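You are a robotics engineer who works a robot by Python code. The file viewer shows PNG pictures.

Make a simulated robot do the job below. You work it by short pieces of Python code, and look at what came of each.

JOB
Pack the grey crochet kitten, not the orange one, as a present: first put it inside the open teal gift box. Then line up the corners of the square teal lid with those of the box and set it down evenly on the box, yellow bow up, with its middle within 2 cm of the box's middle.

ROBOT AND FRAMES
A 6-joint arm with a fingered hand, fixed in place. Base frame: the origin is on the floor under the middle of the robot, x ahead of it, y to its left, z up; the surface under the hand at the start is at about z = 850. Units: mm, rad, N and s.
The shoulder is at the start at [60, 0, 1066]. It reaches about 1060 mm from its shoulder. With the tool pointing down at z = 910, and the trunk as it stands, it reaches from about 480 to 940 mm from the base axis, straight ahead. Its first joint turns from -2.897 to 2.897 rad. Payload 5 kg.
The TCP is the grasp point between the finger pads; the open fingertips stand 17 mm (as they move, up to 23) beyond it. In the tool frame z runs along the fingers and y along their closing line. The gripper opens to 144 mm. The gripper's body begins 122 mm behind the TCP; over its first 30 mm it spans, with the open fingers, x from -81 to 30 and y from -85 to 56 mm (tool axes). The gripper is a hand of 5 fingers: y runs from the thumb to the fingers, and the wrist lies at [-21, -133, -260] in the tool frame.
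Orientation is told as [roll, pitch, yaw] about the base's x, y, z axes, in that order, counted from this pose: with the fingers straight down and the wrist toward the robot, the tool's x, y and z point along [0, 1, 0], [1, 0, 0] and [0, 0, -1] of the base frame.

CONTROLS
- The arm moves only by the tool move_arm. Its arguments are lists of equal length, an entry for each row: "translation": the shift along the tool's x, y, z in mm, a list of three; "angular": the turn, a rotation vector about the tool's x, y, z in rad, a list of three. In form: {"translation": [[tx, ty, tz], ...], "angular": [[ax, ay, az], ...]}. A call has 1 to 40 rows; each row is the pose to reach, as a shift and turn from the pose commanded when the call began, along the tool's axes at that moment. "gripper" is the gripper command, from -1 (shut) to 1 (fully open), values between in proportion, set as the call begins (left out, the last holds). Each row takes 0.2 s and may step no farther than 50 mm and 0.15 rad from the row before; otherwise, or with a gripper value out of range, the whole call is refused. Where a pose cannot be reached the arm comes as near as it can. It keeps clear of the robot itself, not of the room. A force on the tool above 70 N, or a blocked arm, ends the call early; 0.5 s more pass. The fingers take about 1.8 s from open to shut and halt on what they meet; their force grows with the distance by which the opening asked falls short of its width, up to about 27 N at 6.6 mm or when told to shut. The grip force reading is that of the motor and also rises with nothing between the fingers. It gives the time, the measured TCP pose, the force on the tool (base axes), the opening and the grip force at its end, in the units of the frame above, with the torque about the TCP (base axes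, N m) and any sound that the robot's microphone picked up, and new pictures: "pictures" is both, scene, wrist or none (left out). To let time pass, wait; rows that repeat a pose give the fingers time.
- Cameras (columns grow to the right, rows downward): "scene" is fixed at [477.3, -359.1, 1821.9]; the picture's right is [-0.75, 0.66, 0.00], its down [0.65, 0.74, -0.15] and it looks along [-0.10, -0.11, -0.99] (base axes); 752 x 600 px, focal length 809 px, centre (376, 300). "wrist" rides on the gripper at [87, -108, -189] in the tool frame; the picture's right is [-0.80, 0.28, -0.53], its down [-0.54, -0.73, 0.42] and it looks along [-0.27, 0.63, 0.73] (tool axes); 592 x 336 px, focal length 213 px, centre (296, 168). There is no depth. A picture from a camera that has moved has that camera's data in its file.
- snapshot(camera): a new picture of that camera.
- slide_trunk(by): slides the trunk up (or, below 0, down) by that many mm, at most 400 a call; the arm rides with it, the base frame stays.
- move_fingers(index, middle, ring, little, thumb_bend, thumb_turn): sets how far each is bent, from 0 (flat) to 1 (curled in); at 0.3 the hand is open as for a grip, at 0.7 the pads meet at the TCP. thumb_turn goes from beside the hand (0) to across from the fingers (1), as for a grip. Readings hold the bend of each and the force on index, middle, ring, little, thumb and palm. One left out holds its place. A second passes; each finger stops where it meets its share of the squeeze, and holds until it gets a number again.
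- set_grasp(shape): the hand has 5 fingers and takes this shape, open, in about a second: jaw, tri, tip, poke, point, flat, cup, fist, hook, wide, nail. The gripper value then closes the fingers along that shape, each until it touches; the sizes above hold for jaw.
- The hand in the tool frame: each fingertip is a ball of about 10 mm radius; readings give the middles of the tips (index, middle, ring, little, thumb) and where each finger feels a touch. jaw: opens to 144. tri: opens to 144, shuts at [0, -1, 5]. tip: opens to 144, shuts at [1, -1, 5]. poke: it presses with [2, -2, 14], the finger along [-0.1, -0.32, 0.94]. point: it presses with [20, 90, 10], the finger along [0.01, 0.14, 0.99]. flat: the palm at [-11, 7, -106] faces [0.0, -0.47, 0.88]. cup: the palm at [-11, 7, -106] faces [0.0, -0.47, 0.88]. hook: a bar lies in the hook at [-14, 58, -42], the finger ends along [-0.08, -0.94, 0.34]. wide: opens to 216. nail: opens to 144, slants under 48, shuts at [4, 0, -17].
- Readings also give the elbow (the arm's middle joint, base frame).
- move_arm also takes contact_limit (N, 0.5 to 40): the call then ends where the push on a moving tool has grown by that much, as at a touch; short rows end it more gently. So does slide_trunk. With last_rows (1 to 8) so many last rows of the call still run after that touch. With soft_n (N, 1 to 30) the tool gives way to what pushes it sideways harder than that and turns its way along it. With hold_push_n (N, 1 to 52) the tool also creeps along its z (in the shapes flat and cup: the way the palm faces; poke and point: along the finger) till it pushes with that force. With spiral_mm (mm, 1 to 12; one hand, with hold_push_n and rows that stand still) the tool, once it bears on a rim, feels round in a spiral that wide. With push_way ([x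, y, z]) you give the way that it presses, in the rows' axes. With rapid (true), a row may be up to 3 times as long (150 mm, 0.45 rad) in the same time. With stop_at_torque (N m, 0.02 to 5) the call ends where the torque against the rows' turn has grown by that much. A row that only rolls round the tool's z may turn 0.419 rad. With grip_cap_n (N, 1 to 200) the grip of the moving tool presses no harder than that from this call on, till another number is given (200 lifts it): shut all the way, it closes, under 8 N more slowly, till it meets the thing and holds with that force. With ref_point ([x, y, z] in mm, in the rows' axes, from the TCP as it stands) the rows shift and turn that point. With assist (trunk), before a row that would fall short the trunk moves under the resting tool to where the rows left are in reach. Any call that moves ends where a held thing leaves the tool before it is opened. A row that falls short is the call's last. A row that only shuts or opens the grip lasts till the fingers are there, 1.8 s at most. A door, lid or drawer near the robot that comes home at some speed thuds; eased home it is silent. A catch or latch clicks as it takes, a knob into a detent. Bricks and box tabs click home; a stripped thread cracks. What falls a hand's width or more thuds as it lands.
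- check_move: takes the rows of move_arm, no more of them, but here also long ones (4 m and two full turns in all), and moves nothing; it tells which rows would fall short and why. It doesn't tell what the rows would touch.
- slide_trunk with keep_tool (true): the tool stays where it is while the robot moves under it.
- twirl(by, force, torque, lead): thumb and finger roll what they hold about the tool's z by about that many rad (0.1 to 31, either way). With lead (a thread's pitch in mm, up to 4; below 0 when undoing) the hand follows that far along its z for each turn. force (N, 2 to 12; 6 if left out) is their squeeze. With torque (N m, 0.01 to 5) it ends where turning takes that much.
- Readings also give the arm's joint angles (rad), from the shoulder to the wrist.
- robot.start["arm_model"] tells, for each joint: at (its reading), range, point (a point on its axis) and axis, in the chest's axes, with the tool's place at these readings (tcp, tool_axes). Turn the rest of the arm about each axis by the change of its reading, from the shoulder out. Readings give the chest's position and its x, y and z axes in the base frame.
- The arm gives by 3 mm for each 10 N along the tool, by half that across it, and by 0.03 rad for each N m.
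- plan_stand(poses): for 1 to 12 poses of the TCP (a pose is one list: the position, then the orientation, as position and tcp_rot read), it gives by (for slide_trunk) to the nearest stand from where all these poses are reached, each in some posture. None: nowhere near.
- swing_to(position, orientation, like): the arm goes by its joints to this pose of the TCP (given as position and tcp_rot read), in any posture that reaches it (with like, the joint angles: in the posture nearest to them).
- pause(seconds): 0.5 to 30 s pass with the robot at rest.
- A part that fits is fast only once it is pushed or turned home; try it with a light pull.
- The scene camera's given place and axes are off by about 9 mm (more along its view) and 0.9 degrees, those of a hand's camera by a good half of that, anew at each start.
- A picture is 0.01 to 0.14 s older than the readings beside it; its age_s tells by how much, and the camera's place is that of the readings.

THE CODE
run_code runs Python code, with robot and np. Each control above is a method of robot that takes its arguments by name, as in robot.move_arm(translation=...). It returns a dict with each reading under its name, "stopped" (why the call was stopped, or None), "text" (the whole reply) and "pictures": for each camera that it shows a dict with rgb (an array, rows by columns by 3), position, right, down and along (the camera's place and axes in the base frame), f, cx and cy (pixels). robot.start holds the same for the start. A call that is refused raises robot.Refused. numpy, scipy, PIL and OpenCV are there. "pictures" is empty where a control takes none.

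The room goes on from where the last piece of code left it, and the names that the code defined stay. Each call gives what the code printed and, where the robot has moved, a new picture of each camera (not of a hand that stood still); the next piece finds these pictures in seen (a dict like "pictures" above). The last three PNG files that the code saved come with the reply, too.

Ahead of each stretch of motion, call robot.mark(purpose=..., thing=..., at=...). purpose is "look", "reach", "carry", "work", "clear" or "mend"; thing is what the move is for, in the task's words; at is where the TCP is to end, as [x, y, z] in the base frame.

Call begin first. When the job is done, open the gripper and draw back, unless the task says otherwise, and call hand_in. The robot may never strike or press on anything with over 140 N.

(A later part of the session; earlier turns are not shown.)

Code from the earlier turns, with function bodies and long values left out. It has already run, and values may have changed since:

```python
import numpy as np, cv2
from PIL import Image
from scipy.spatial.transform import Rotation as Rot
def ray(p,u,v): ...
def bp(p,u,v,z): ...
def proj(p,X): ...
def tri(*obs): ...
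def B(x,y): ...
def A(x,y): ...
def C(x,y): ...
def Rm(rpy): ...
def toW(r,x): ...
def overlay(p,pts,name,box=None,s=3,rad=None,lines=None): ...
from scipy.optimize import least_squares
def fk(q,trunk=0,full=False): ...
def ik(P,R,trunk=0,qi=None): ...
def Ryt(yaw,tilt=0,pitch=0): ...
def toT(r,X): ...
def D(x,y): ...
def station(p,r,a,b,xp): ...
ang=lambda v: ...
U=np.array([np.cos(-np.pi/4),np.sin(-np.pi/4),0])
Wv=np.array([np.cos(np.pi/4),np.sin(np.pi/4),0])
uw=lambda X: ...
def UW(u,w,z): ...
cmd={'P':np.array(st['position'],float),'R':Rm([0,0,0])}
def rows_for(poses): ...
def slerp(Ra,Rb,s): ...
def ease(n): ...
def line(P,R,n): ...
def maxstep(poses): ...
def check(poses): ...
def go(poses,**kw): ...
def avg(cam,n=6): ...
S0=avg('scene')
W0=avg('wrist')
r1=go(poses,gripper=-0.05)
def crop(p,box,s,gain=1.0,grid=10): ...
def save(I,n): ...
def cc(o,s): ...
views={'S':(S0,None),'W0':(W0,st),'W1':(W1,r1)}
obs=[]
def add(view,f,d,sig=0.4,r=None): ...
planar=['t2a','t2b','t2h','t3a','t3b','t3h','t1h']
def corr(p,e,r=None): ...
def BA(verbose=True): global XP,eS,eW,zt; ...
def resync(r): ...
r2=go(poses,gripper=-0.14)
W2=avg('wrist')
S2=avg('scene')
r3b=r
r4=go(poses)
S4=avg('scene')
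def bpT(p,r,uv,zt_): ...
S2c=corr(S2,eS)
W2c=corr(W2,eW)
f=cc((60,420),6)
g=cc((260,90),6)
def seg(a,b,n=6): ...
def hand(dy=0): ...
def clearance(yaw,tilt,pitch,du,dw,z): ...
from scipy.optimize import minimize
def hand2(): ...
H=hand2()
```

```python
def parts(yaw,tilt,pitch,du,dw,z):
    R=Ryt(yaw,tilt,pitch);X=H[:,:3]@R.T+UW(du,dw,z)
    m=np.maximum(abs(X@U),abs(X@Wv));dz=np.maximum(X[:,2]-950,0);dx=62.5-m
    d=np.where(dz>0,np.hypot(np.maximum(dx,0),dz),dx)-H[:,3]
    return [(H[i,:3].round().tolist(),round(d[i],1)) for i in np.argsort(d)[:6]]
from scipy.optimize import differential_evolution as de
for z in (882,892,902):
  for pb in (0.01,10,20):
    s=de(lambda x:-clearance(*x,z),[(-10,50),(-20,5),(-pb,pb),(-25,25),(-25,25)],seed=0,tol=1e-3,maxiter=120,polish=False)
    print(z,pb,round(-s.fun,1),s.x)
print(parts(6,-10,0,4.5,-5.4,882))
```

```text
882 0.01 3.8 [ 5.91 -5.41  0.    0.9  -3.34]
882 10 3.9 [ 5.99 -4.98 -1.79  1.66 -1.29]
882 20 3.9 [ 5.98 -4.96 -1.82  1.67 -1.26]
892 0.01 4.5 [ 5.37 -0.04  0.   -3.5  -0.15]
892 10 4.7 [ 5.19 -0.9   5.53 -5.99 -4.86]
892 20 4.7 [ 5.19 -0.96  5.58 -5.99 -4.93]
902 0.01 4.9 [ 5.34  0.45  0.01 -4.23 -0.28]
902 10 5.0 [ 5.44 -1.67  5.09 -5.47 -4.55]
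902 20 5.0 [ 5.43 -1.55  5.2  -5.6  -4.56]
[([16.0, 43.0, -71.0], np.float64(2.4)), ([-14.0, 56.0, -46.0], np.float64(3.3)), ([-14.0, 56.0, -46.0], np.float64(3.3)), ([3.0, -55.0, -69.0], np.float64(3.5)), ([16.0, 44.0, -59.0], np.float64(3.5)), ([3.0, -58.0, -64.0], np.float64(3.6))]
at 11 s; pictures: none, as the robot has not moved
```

```python
from scipy.interpolate import BSpline
def curve(ctrl,R,n,r0=0.0,r1_=1.0):
    C_=np.array([cmd['P']]+[np.array(c,float) for c in ctrl]);k=min(3,len(C_)-1)
    kn=np.r_[np.zeros(k),np.linspace(0,1,len(C_)-k+1),np.ones(k)]
    X=BSpline(kn,C_,k)(np.linspace(0,1,400));L=np.r_[0,np.cumsum(np.linalg.norm(np.diff(X,axis=0),axis=1))];L/=L[-1]
    out=[]
    for s in ease(n):
        P=np.array([np.interp(s,L,X[:,j]) for j in range(3)]);a=np.clip((s-r0)/(r1_-r0),0,1)
        out.append((P,slerp(cmd['R'],R,a)))
    return out
resync(r4)
Rb=Ryt(6,-5)
poses=curve([UW(792,163,985),UW(770,125,1020),UW(660,-90,1025),UW(623,-149,1015),UW(623,-149,990)],Rb,16,0.12,0.92)
print(np.array([uw(p[0]) for p in poses]))
t=check(poses)
if 'every row is in reach' in t:
    r5=go(poses)
    W5=avg('wrist');S5=avg('scene')
    save(crop(W5,(100,60,400,336),4,1.3),'a.png')
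    save(crop(S5,(200,100,480,360),4,1.1),'b.png')
```

```text
[[ 800.9   162.89  928.64]
 [ 797.6   161.58  945.79]
 [ 792.25  157.23  967.2 ]
 [ 783.22  145.34  989.52]
 [ 769.92  122.57 1005.12]
 [ 754.48   93.54 1013.11]
 [ 737.99   61.93 1017.7 ]
 [ 720.95   29.17 1020.43]
 [ 703.84   -3.62 1021.84]
 [ 687.07  -35.43 1022.23]
 [ 671.06  -65.29 1021.78]
 [ 656.16  -92.29 1020.49]
 [ 642.86 -115.66 1017.66]
 [ 631.86 -134.41 1011.96]
 [ 624.72 -146.22 1001.58]
 [ 623.   -149.    990.  ]]
steps (np.float64(37.01714795662308), 0.07481706240292973)
every row is in reach
fingertips at the last pose, as now bent (base frame): [[347.0, -533.0, 982.0], [353.0, -558.0, 984.0], [332.0, -575.0, 1084.0], [331.0, -592.0, 1093.0], [303.0, -552.0, 985.0]]
time: 15.4
position: [334.5, -547.1, 990.3]
tcp_rot: [-0.088, -0.001, 0.108]
force: [-0.7, 0.8, -0.8]
wrist_torque: [0.0, 0.03, -0.01]
opening: 12.3
grasp_force: 4.0
shape: tri
bend: [0.66, 0.66, 1.0, 1.0, 0.64, 1.0]
finger forces: [0.0, 0.1, 0.1, 0.0, 0.0, 0.1]
fingertips: [[13.4, 11.3, 7.6], [-11.3, 15.0, 7.4], [-35.1, -7.0, -89.7], [-51.7, -9.9, -98.2], [-2.1, -32.9, 5.9]]
joint angles: [1.321, 0.426, 0.0, 1.532, 0.346, 1.311, -2.129]
elbow: [105.5, -175.2, 1370.6]
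joints allow a turn about the tool's z of: [0.873, -0.873]
trunk travel left (down, up): [-475.0, 115.0]
chest position: [0.8, -0.3, 1066.5]
chest axes: [[1.0, 0.0, -0.0001], [0.0, 1.0, 0.0012], [0.0001, -0.0012, 1.0]]
uw [ 623.39 -150.33  990.3 ] err [-0.67 -1.21  0.3 ] [-0.04 -0.06  0.19]
at 15 s; pictures: scene, wrist, a.png, b.png
```

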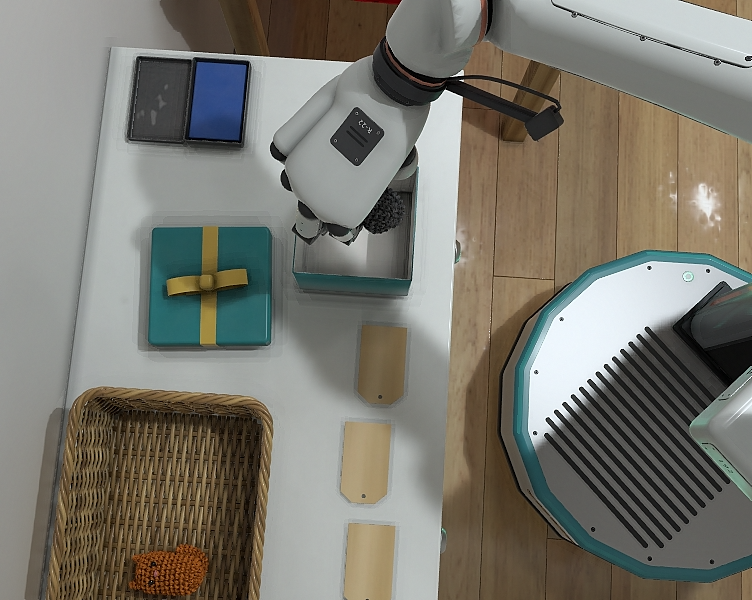

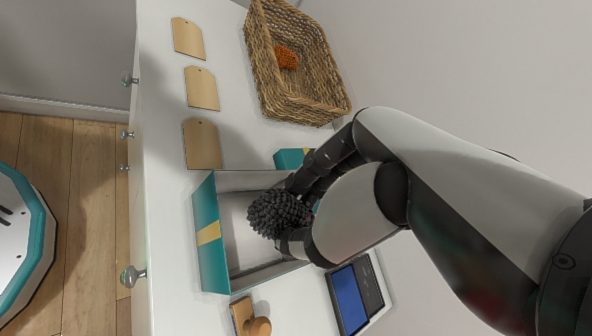

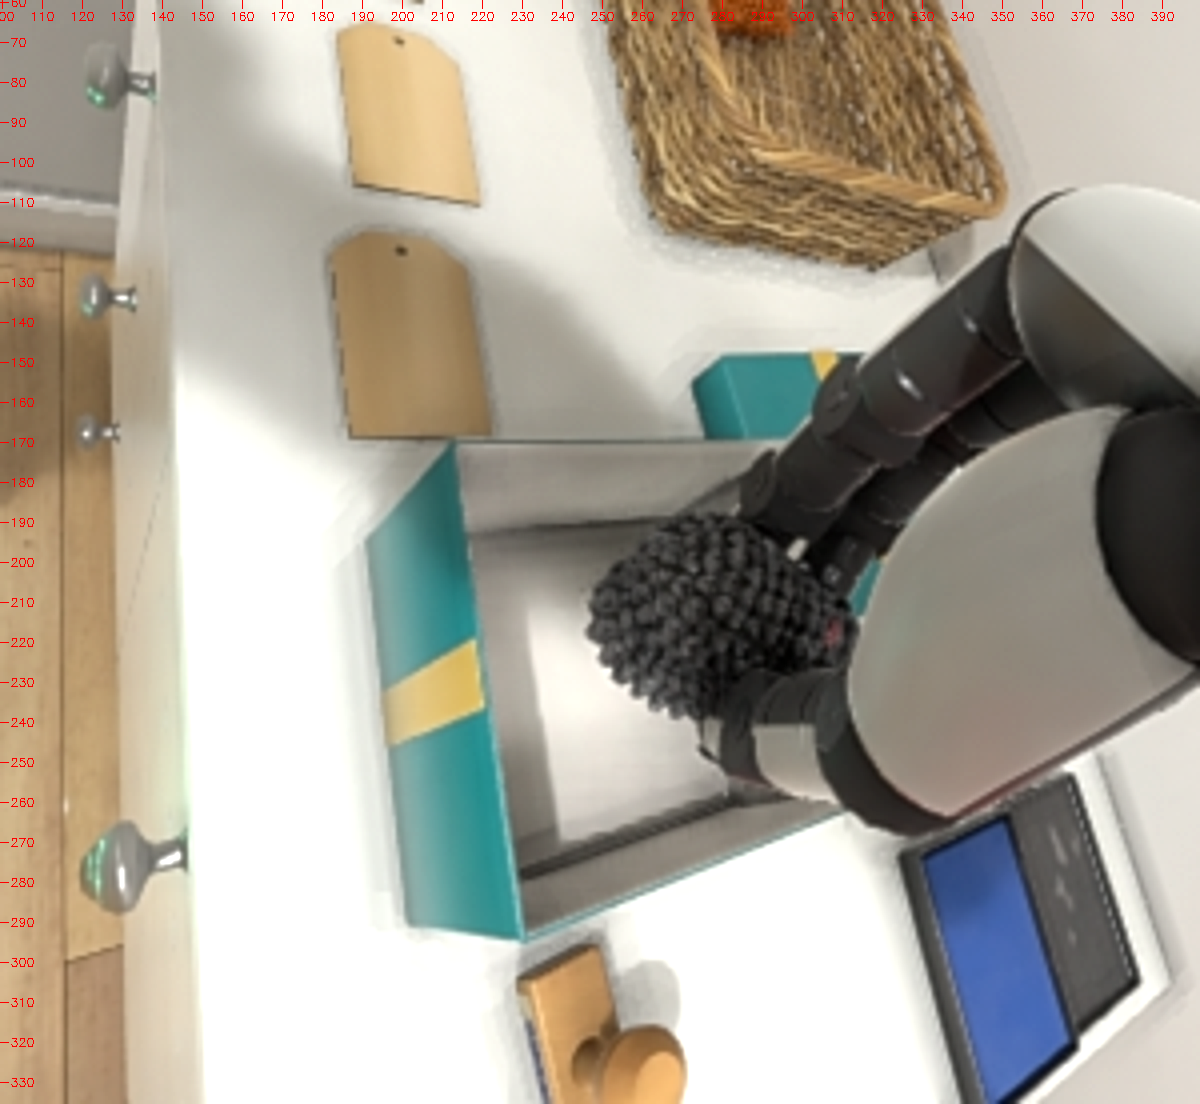

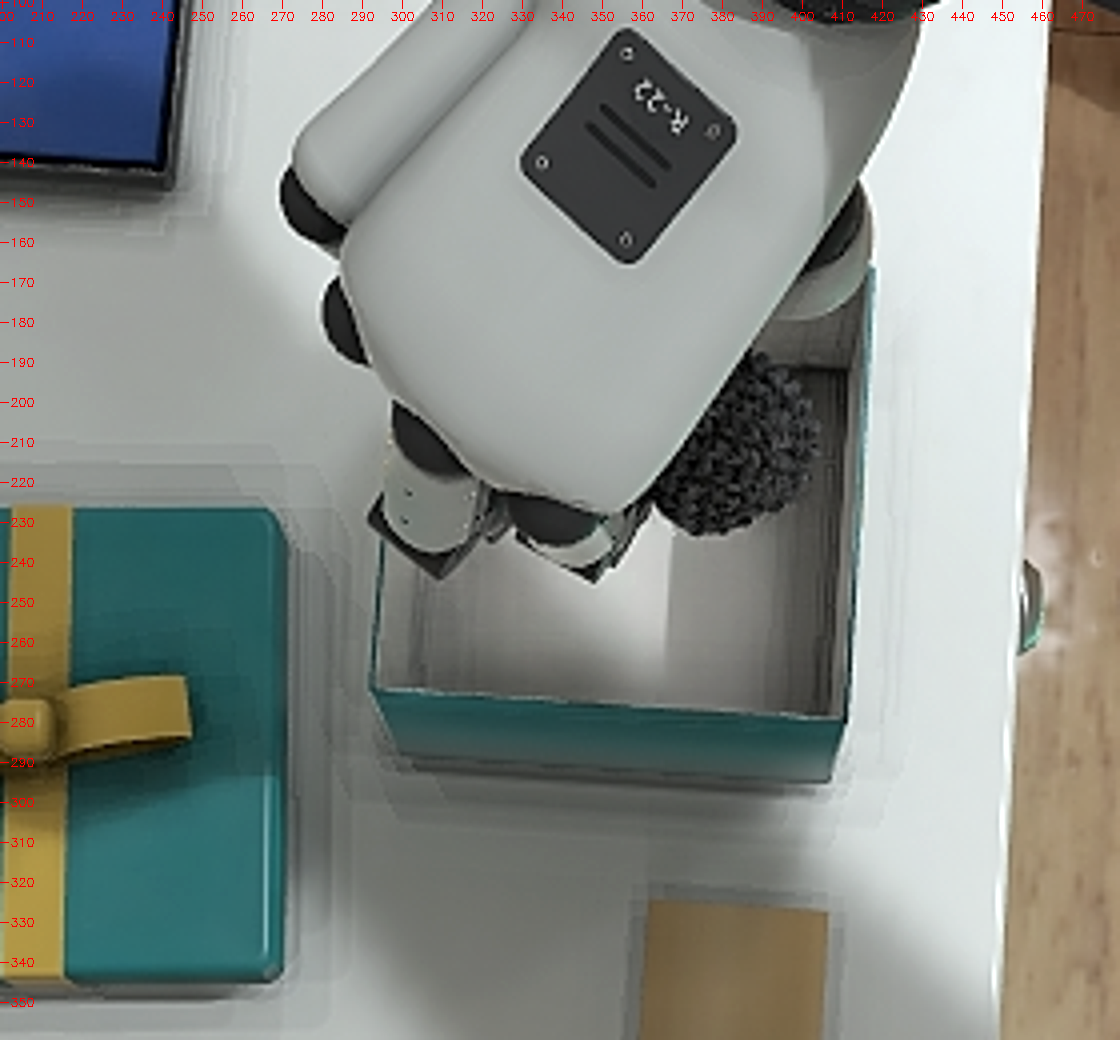

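```python
def tiles(items,s=10,h=16,gain=1.0,cols=4):
    T=[]
    for p,(u,v),lab in items:
        u,v=int(round(u)),int(round(v))
        im=np.pad(p['rgb'],((40,40),(40,40),(0,0)))[v-h+40:v+h+40,u-h+40:u+h+40]
        I=np.clip(np.array(Image.fromarray(im).resize((2*h*s,2*h*s),Image.BICUBIC))*float(gain),0,255).astype(np.uint8).copy()
        cv2.putText(I,f'{lab} o=({u-h},{v-h})',(4,14),0,0.45,(255,0,0),1)
        I[:,-1]=255;I[-1]=255;T.append(I)
    while len(T)%cols: T.append(np.zeros_like(T[0]))
    return np.vstack([np.hstack(T[i:i+cols]) for i in range(0,len(T),cols)])
save(tiles([(W5,(213,170),'b_np'),(W5,(230,294),'b_nm'),(W5,(191,194),'bb_np'),(W5,(201,290),'bb_nm'),
 (S0,(412,280),'b_np'),(S0,(419,166),'b_nm'),(S0,(407,295),'bb_np'),(S0,(293,272),'b_fp'),
 (S0,(302,159),'b_fm'),(S0,(299,289),'bb_fp'),(W5,(277,152),'lid'),(S0,(268,343),'lid')],gain=1.1),'a.png')
save(tiles([(W5,(199,70),'t2h'),(W5,(200,122),'t1h'),(W5,(188,106),'t2b'),(W5,(219,111),'t2a'),
 (W5,(187,168),'t1b'),(W5,(222,168),'t1a'),(W5,(186,21),'t3h'),(W5,(174,51),'t3b'),(W5,(205,60),'t3a'),
 (W5,(330,274),'ink1'),(W5,(352,264),'ink2'),(W5,(384,305),'ink3')],gain=1.1),'b.png')
save(crop(S0,(120,45,260,155),8,1.2),'c.png')
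```

```text
at 15 s; pictures: a.png, b.png, c.png
```

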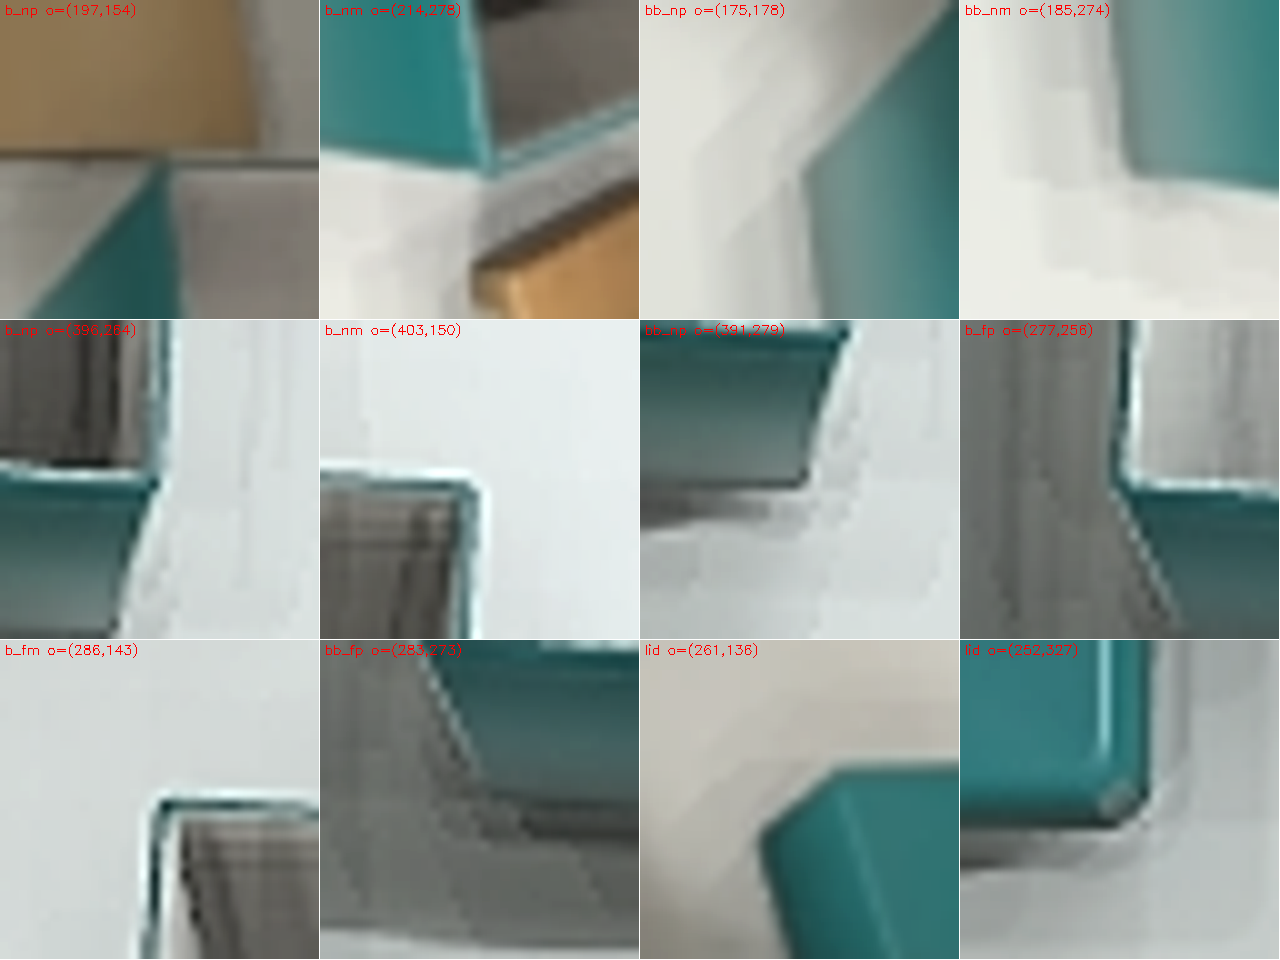

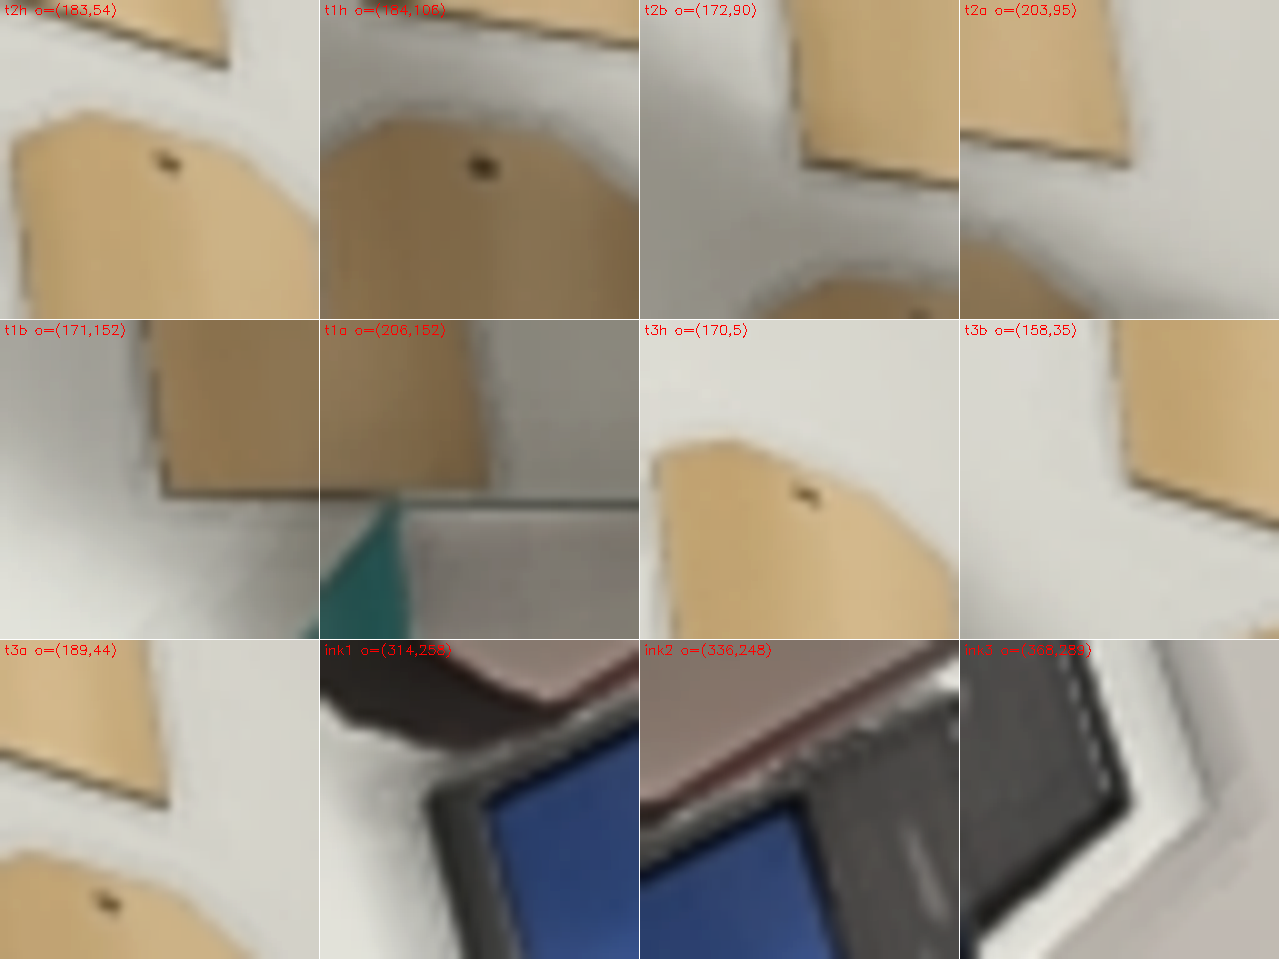

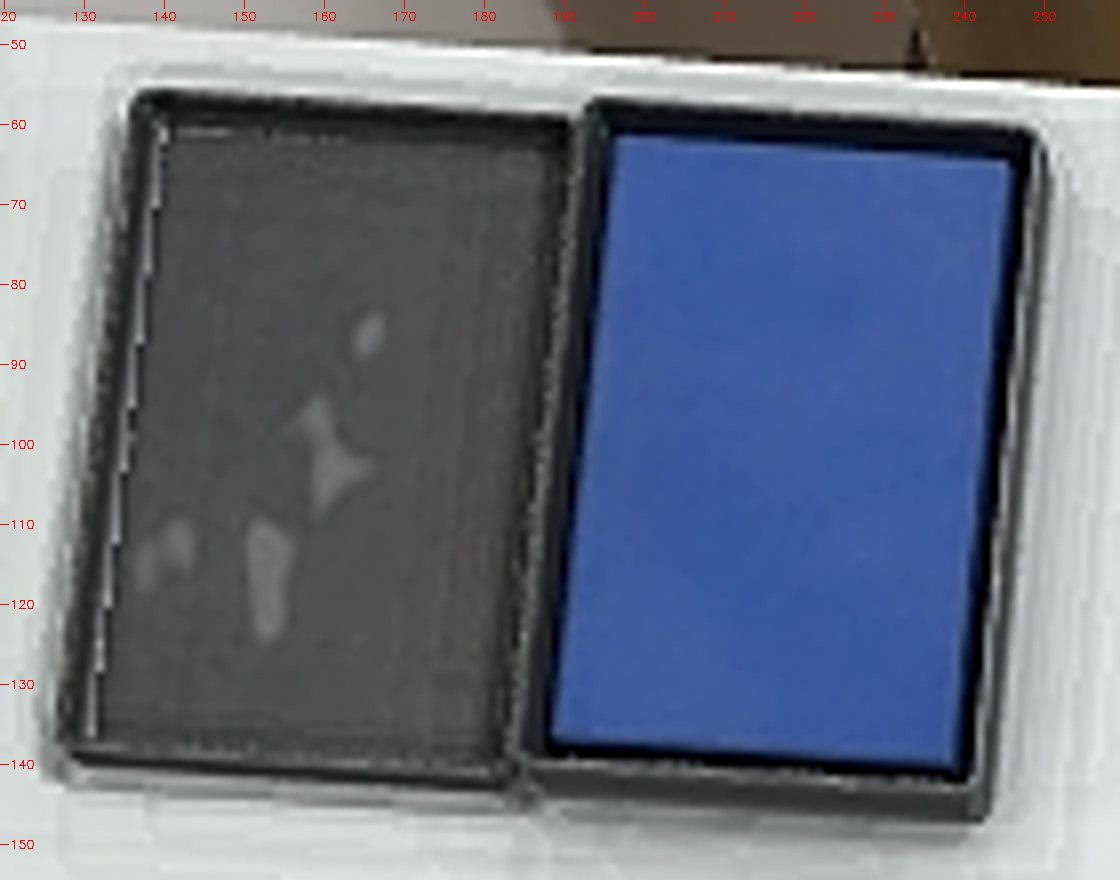

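```python
I_=lambda x,y:(x,y)
views.update({'W2':(W2,r2),'W5':(W5,r5)})
add('W5',I_,{'b_np':(213,170),'b_nm':(230.4,295.6),'bb_np':(191.4,195.2),'bb_nm':(201.8,291.5)},0.6)
add('S',I_,{'b_np':(412.1,280.4),'b_nm':(418.9,166.4),'bb_np':(407.8,295.7),'b_fp':(292.2,272.8),'b_fm':(301.8,159),'bb_fp':(299.7,289)},0.5)
add('W5',I_,{'t2h':(199.7,70.4),'t1h':(200.3,122.6),'t2b':(188.5,105.8),'t2a':(220,111.2),'t1b':(187.5,168.8),'t1a':(222.9,168.4),'t3h':(186.6,22.5),'t3b':(175.2,51),'t3a':(205.8,60.2),'ink1':(330.8,274.8),'ink2':(351.5,264.8)})
add('S',cc((340,310),7),{'t1a':(155,105),'t1b':(469,127)})
add('S',cc((120,45),8),{'ink1':(953,768),'ink2':(551,738)})
add('W2',cc((0,0),3),{'t2h':(233,274),'t3h':(477,98),'t3b':(187,115),'t3a':(374,262),'t2a':(12,567)},0.6)
add('W2',cc((200,130),7),{'gn':(617,617)},0.5)
f=cc((60,420),6)
add('S',f,{'Ts1':(457,361),'Ts2':(632,367),'Ts3':(440,530),'Ts4':(609,539)},0.5,r2)
add('S',f,{'Ts1':(493,351),'Ts2':(659,356),'Ts3':(475,514),'Ts4':(639,520)},0.5,r3b)
add('S',f,{'Ts1':(464,368),'Ts2':(638,372),'Ts3':(447,537),'Ts4':(616,542)},0.5,r4)
add('S',cc((200,100),4),{'Ts1':(628,54),'Ts2':(713,131),'Ts3':(542,162),'Ts4':(626,239)},0.5,r5)
add('S',cc((40,330),4),{'Ts4':(452,805)},0.5,r1)
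planar+=['t1a','t1b']
# known tool-frame points: (view, reading, point, uv, sigma)
knownT=[('W1',r1,r1['fingertips'][0],cc((200,150),9)(862,243),0.8),('W1',r1,r1['fingertips'][1],cc((200,150),9)(1002,336),0.8),
        ('W2',r2,r2['fingertips'][0],cc((200,130),7)(662,344),0.8),('W2',r2,r2['fingertips'][1],cc((200,130),7)(774,420),0.8)]
def boxpt(b,n):
    pre,c=n.split('_');su={'n':-1,'f':1}[c[0]];sw={'m':-1,'p':1}[c[1]]
    a=b[2];x,y=su*b[3]/2,sw*b[3]/2
    return UW(b[0]+x*np.cos(a)-y*np.sin(a),b[1]+x*np.sin(a)+y*np.cos(a),b[4] if pre=='b' else b[5])
def BA2(verbose=True):
    global eS,eW,XP,zt,box,dP
    names=sorted({o[1] for o in obs if '_' not in o[1]})
    rs={}
    for v in views.values():
        if v[1] is not None: rs[v[1]['time']]=v[1]
    for o in obs:
        if o[4] is not None: rs[o[4]['time']]=o[4]
    keys=sorted(rs)
    for n in names:
        if n not in XP:
            XP[n]=np.array([-20.,-10,-170]) if n[0]=='T' else tri(*[(views[o[0]][0],*o[2]) for o in obs if o[1]==n])[0]
    nk=len(keys);RR={k:(np.array(rs[k]['position']),Rm(rs[k]['tcp_rot'])) for k in keys}
    def res(x):
        b=x[13:19];dp=dict(zip(keys,x[19:19+6*nk].reshape(-1,6)));P=dict(zip(names,x[19+6*nk:].reshape(-1,3)))
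        dR={k:Rot.from_rotvec(dp[k][3:]).as_matrix() for k in keys}
        tw=lambda r,X:RR[r['time']][0]+dp[r['time']][:3]+dR[r['time']]@RR[r['time']][1]@np.array(X)
        cams={}
        for k,(p,r) in views.items():
            c=corr(p,x[:6] if r is None else x[6:12])
            if r is not None:
                t=r['time'];c['position']=RR[t][0]+dp[t][:3]+dR[t]@(c['position']-RR[t][0])
                for a in ('right','down','along'): c[a]=dR[t]@c[a]
            cams[k]=c
        out=[]
        for v,n,uv,s,r in obs:
            X=tw(r,P[n]) if n[0]=='T' else boxpt(b,n) if '_' in n else P[n]
            out+=list((proj(cams[v],X)-uv)/s)
        for v,r,X,uv,s in knownT: out+=list((proj(cams[v],tw(r,X))-uv)/s)
        out+=[(P[n][2]-x[12])/0.3 for n in planar]+[(b[5]-x[12]+1)/0.7]
        out+=list(x[:3]/[5,5,8])+list(x[3:6]/0.01)+list(x[6:9]/3.5)+list(x[9:12]/0.006)+[(x[12]-851)/4]
        for k in keys: out+=list(dp[k][:3]/0.4)+list(dp[k][3:]/0.002)
        return np.array(out)
    s=least_squares(res,np.r_[eS,eW,zt,622,-146,0,130,950,851,np.zeros(6*nk),np.concatenate([XP[n] for n in names])],x_scale='jac')
    x=s.x;eS,eW,zt,box=x[:6],x[6:12],x[12],x[13:19];XP.update(zip(names,x[19+6*nk:].reshape(-1,3)));dP=dict(zip(keys,x[19:19+6*nk].reshape(-1,6)))
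    sd=np.sqrt(np.diag(np.linalg.inv(s.jac.T@s.jac)))
    print('cost',2*s.cost,len(s.fun)-len(x),'\neS',eS[:3],np.degrees(eS[3:]),'eW',eW[:3],np.degrees(eW[3:]),sd[6:9],'zt',zt,sd[12])
    print('box',box,np.degrees(box[2]),sd[13:19])
    if verbose:
        for i,n in enumerate(names): print(n,XP[n] if n[0]=='T' else uw(XP[n]),sd[19+6*nk+3*i:22+6*nk+3*i])
        for k in keys: print(k,dP[k][:3],np.degrees(dP[k][3:]))
    for i,o in enumerate(obs):
        e=s.fun[2*i:2*i+2]
        if np.linalg.norm(e)>2: print('  res',o[0],o[1],e*o[3])
    print('known res',s.fun[2*len(obs):2*len(obs)+2*len(knownT)])
BA2()
```

```text
cost 45.33256680411149 123 
eS [ 1.96 -1.47  6.54] [ 0.46  0.43 -0.07] eW [ 3.54  1.21 -8.03] [-0.01 -0.4  -0.04] [0.88 0.78 1.61] zt 852.8804607303383 1.4350760868344858
box [ 620.02 -149.      0.    130.28  949.62  851.66] 0.07658265948652283 [1.17 0.84 0.   0.36 1.61 1.57]
Ts1 [ -30.39  -26.78 -181.11] [0.85 0.89 2.43]
Ts2 [  -6.04  -27.1  -181.53] [0.82 0.87 2.39]
Ts3 [ -30.37   -1.28 -165.41] [0.82 0.9  2.41]
Ts4 [  -6.21   -1.36 -165.07] [0.81 0.88 2.5 ]
ge1 [815.7  150.06 896.32] [1.6  0.76 2.66]
ge2 [815.4  169.59 896.79] [1.61 0.74 2.58]
gn [811.56 159.81 899.11] [1.47 0.65 1.85]
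ink1 [ 773.53 -260.62  863.93] [1.47 1.32 2.35]
ink2 [ 835.06 -260.46  865.93] [1.55 1.39 2.43]
oe1 [816.15 238.19 895.61] [1.67 0.73 2.46]
oe2 [816.69 257.71 897.09] [1.69 0.74 2.43]
on [811.57 247.46 899.85] [1.63 0.72 2.32]
t1a [607.15 -44.24 852.92] [1.17 0.77 1.46]
t1b [553.15 -44.21 852.88] [1.14 0.77 1.46]
t1h [580.12  39.6  852.96] [1.11 0.71 1.46]
t2a [618.93  71.18 852.8 ] [1.09 0.63 1.46]
t2b [565.15  71.1  852.82] [1.09 0.7  1.46]
t2h [591.92 155.12 853.  ] [1.04 0.65 1.46]
t3a [606.98 186.38 852.88] [1.06 0.66 1.46]
t3b [553.26 186.26 852.69] [1.01 0.71 1.45]
t3h [579.61 270.43 853.01] [1.06 0.76 1.45]
0.0 [0.03 0.17 0.06] [-0.05  0.01  0.01]
4.2 [-0.43  0.09 -0.14] [ 0.08 -0.04  0.  ]
5.5 [ 0.03 -0.05  0.  ] [-0.1  -0.01 -0.02]
9.9 [-0.06  0.04 -0.01] [-0.01 -0.02  0.  ]
11.2 [ 0.34 -0.31  0.12] [0.08 0.09 0.01]
15.4 [ 0.1   0.06 -0.04] [0.04 0.05 0.03]
known res [ 0.43 -0.62  0.32 -0.03  0.33  0.11  0.21  0.62]
at 15 s; pictures: none, as the robot has not moved
```

```python
S5c=corr(S5,eS);f=cc((200,100),4)
for nm,q in (('midL',(368,517)),('midR',(440,579)),('idxL',(515,537)),('idxR',(594,583))):
    X=bpT(S5c,r5,f(*q),-46);print(nm,X,uw(toW(r5,X))-[620,-149,0])
W5c=corr(W5,eW);g=cc((100,60),4)
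for nm,a,b in (('MCP',(850,665),(925,832)),):
    print('thumb',nm,[station(W5c,r5,g(*a),g(*b),xp) for xp in (0,4,8)])
```

```text
midL [-22.99  65.94 -46.  ] [  59.38   38.19 1038.21]
midR [  0.47  65.06 -46.  ] [  40.62   52.15 1036.15]
idxL [  6.7   44.67 -46.  ] [  23.01   40.15 1035.58]
idxR [ 28.74  39.67 -46.  ] [   2.76   50.02 1033.64]
thumb MCP [(array([  0.  , -51.96, -67.65]), np.float64(15.598880115437005)), (array([  4.  , -54.77, -73.59]), np.float64(14.883546420751763)), (array([  8.  , -57.58, -79.54]), np.float64(14.168212726066523))]
at 15 s; pictures: none, as the robot has not moved
```

```python
resync(r5)
Pb=UW(619.5,-150.5,880)
robot.mark(purpose='carry',thing='grey crochet kitten',at=Pb.round().tolist())
r6=go(line(UW(619.5,-150.5,918),Rb,5))
if not r6['stopped'] and r6['force'][2]<2:
    resync(r6)
    r7=go(line(Pb,Rb,5),contact_limit=2.5)
W7=avg('wrist');S7=avg('scene')
save(crop(W7,(140,80,400,336),4,1.5),'a.png')
save(crop(S7,(240,100,480,340),4,1.1),'b.png')
```

```text
time: 16.9
position: [333.5, -543.9, 917.4]
tcp_rot: [-0.087, -0.001, 0.108]
force: [-0.7, -0.3, 0.5]
wrist_torque: [0.01, 0.01, -0.01]
opening: 12.3
grasp_force: 4.6
shape: tri
bend: [0.66, 0.66, 1.0, 1.0, 0.64, 1.0]
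finger forces: [0.0, 0.1, 0.0, 0.0, 0.0, 0.0]
fingertips: [[13.4, 11.3, 7.6], [-11.3, 15.0, 7.4], [-35.1, -7.0, -89.7], [-51.7, -9.9, -98.2], [-2.1, -32.9, 5.9]]
joint angles: [1.325, 0.494, 0.0, 1.621, 0.452, 1.171, -2.208]
elbow: [108.5, -196.5, 1359.2]
joints allow a turn about the tool's z of: [0.873, -0.873]
trunk travel left (down, up): [-475.0, 115.0]
chest position: [0.9, -0.4, 1066.5]
chest axes: [[1.0, 0.0, -0.0001], [0.0, 1.0, 0.0013], [0.0001, -0.0013, 1.0]]
uw [ 620.42 -148.78  917.4 ] err [ 1.87  0.57 -0.6 ] [ 0.02 -0.06  0.19]
time: 18.7
position: [331.4, -543.3, 880.8]
tcp_rot: [-0.087, -0.001, 0.108]
force: [-0.5, -0.2, -0.1]
wrist_torque: [0.05, -0.01, -0.01]
opening: 12.3
grasp_force: 4.8
shape: tri
bend: [0.66, 0.66, 1.0, 1.0, 0.64, 1.0]
finger forces: [0.0, 0.0, 0.0, 0.2, 0.1, 0.0]
fingertips: [[13.4, 11.3, 7.6], [-11.3, 15.0, 7.4], [-35.1, -7.0, -89.7], [-51.7, -9.9, -98.2], [-2.1, -32.9, 5.9]]
joint angles: [1.328, 0.541, 0.0, 1.648, 0.506, 1.112, -2.253]
elbow: [113.9, -210.7, 1347.2]
joints allow a turn about the tool's z of: [1.047, -0.873]
trunk travel left (down, up): [-475.0, 115.0]
chest position: [0.8, -0.4, 1066.4]
chest axes: [[1.0, 0.0, -0.0001], [0.0, 1.0, 0.0013], [0.0001, -0.0013, 1.0]]
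uw [ 618.51 -149.84  880.8 ] err [-0.23  1.17  0.8 ] [ 0.02 -0.06  0.19]
at 19 s; pictures: scene, wrist, a.png, b.png
```

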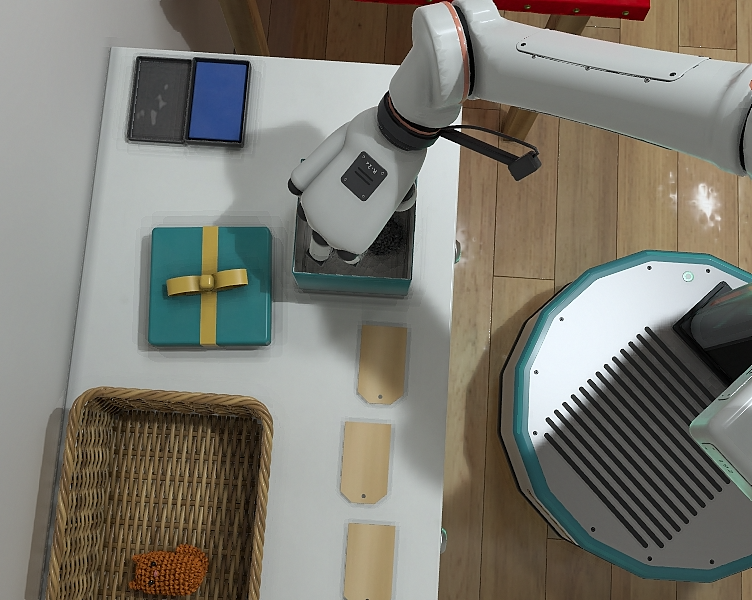

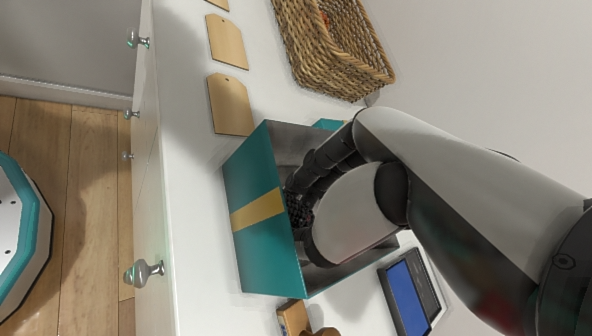

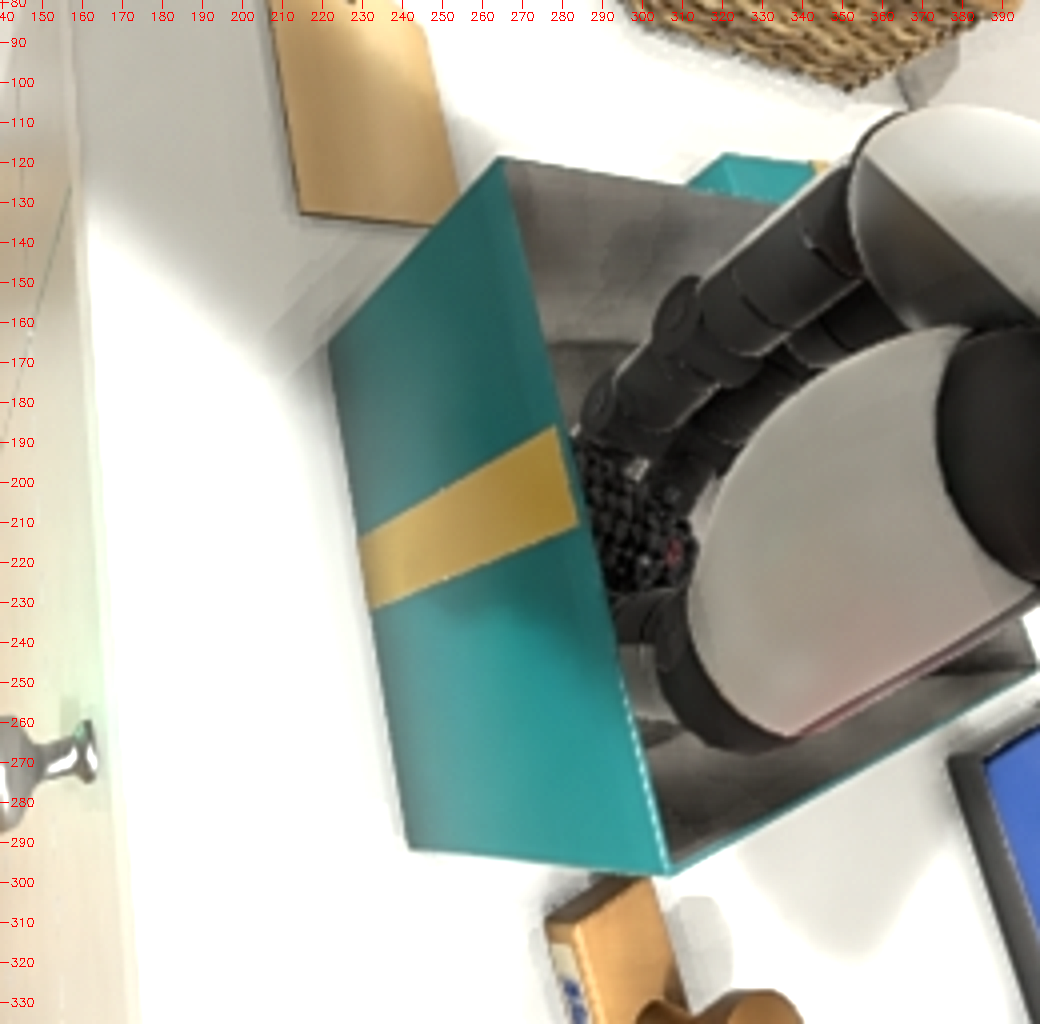

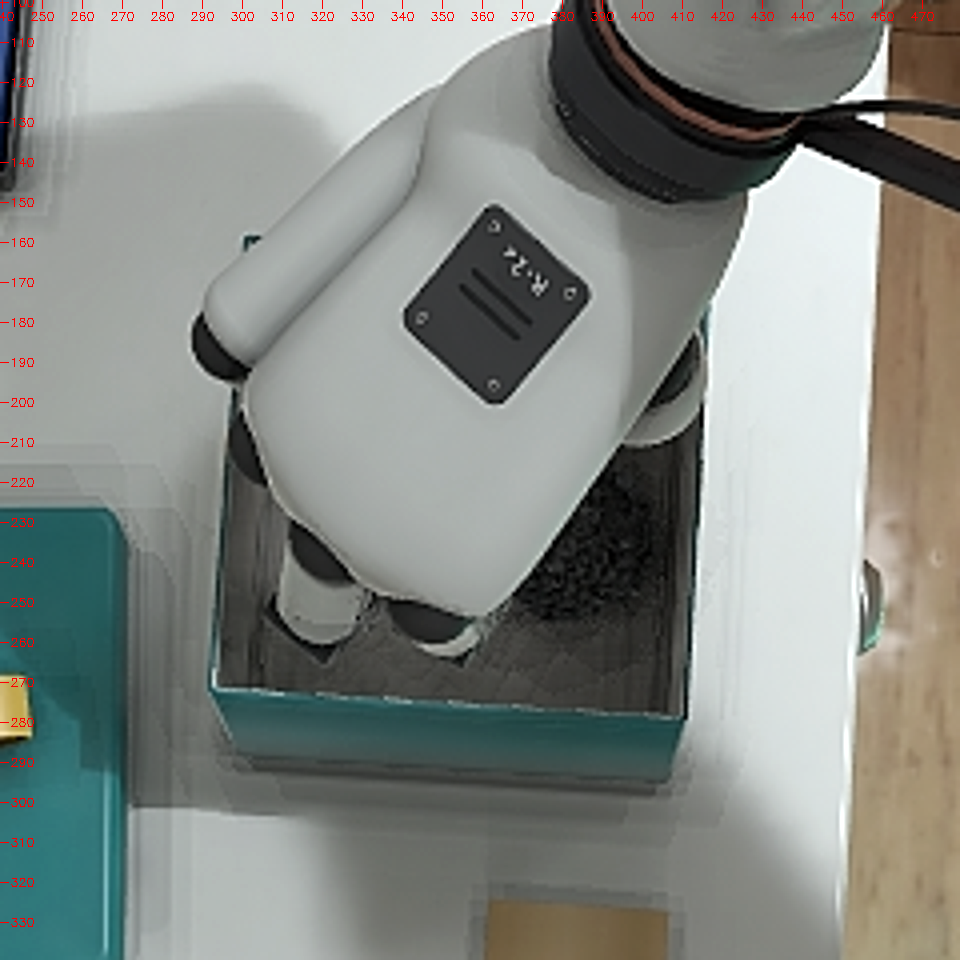

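```python
robot.mark(purpose='clear',thing='grey crochet kitten',at=UW(619.5,-150.5,990).round().tolist())
r8=robot.move_fingers(index=0.60,middle=0.62,thumb_bend=0.48);print(r8['text'])
W8=avg('wrist');S8=avg('scene')
save(crop(W8,(240,130,380,290),7,2.2),'a.png')
save(crop(S8,(270,140,440,310),6,1.5),'b.png')
```

```text
time: 20.0
position: [331.5, -543.5, 881.3]
tcp_rot: [-0.088, -0.001, 0.108]
force: [0.1, -0.2, 0.1]
mean force: [-0.02, 0.09, 0.14]
wrist_torque: [0.04, 0.02, -0.01]
opening: 60.8
grasp_force: 0.0
shape: fingers
bend: [0.6, 0.62, 1.0, 1.0, 0.49, 1.0]
finger forces: [0.1, 0.1, 0.0, 0.0, 0.0, 0.0]
fingertips: [[10.1, 22.2, 8.9], [-16.6, 24.7, 5.0], [-35.1, -7.0, -89.7], [-51.7, -9.9, -98.2], [-3.9, -51.6, 4.8]]
joint angles: [1.328, 0.541, 0.0, 1.648, 0.506, 1.112, -2.253]
elbow: [112.5, -209.6, 1347.1]
trunk travel left (down, up): [-475.0, 115.0]
chest position: [0.8, -0.4, 1066.5]
chest axes: [[1.0, 0.0, -0.0001], [0.0, 1.0, 0.0013], [0.0001, -0.0013, 1.0]]
at 20 s; pictures: scene, wrist, a.png, b.png
```

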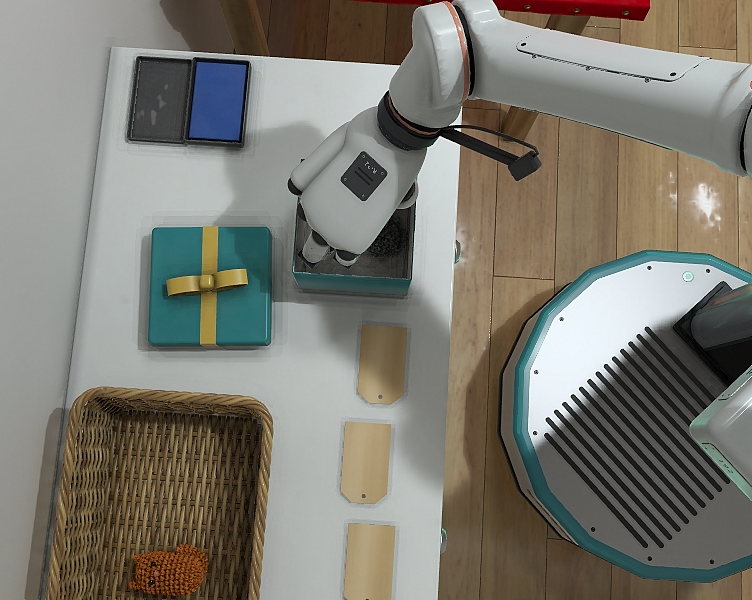

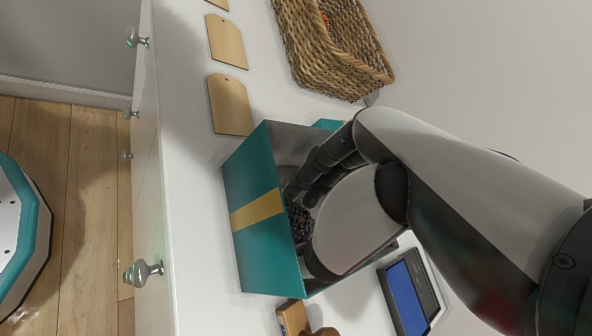

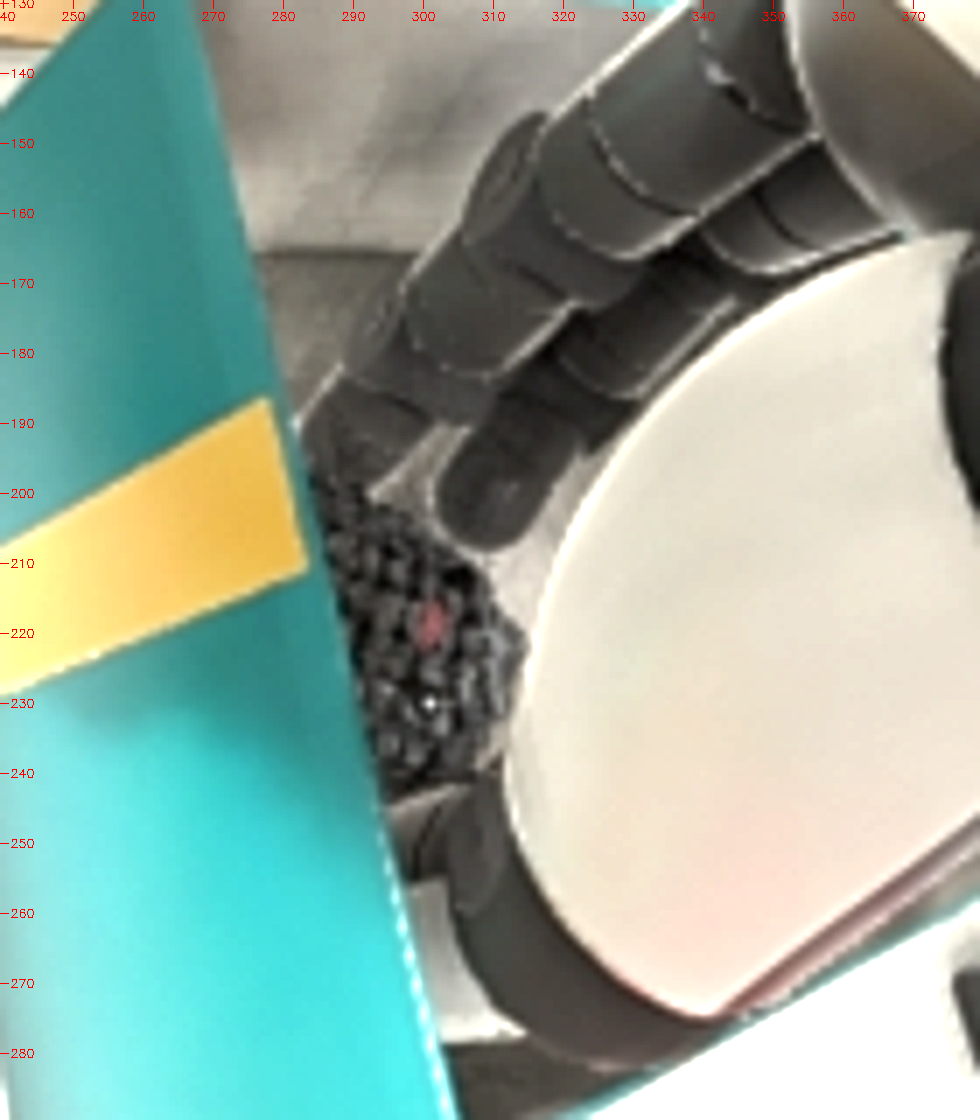

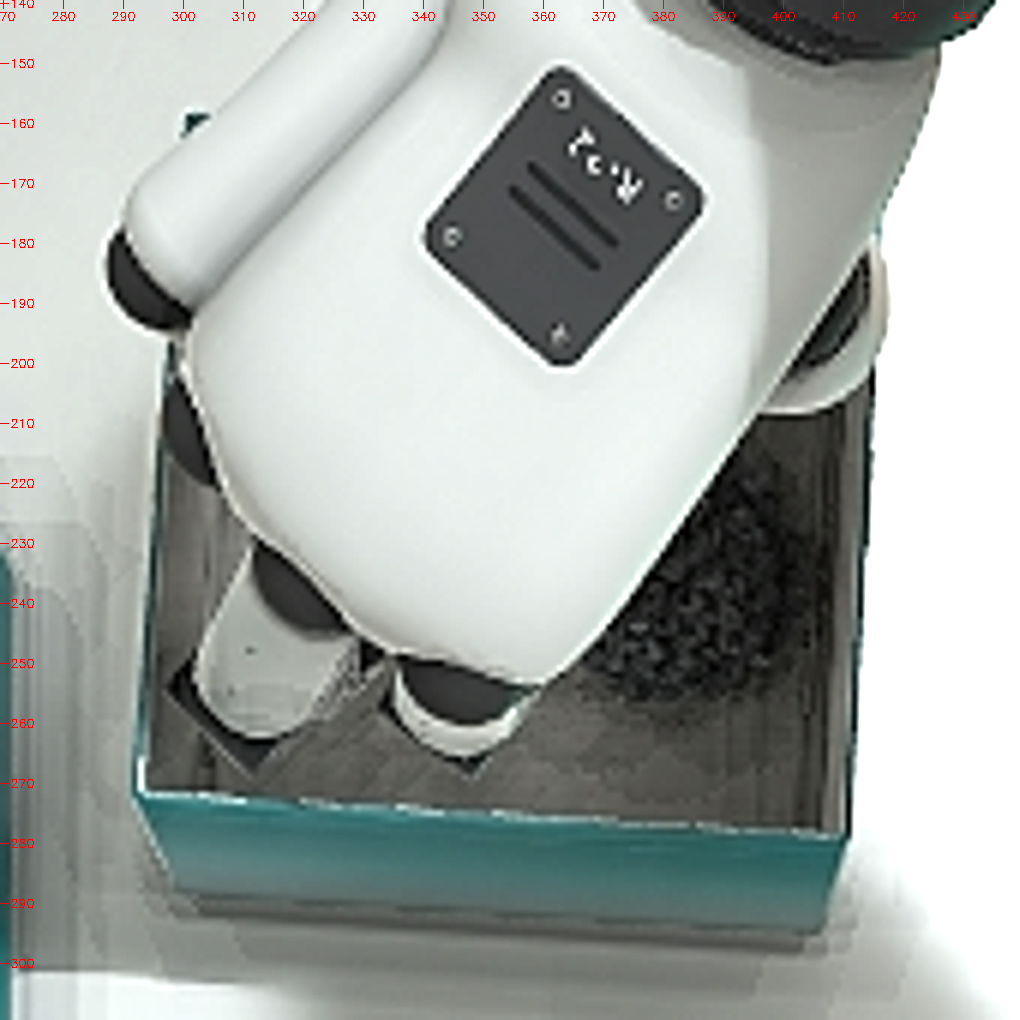

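```python
save(crop(S0,(135,212,290,362),8,1.25),'a.png')
save(crop(W0,(285,270,385,336),12,1.2),'b.png')
save(tiles([(W7,(266,119),'b_np'),(W7,(307,298),'b_nm'),(W7,(222,165),'bb_np'),(W7,(242,291),'bb_nm'),(W7,(399,246),'b_fm'),(W7,(321,118),'lid'),(W7,(215,132),'t1b'),(W7,(227,79),'t1h'),(W7,(386,269),'ink1'),(W7,(406,257),'ink2'),(W7,(220,17),'t2h'),(W7,(215,60),'t2b')],gain=1.1),'c.png')
```

```text
at 20 s; pictures: a.png, b.png, c.png
```

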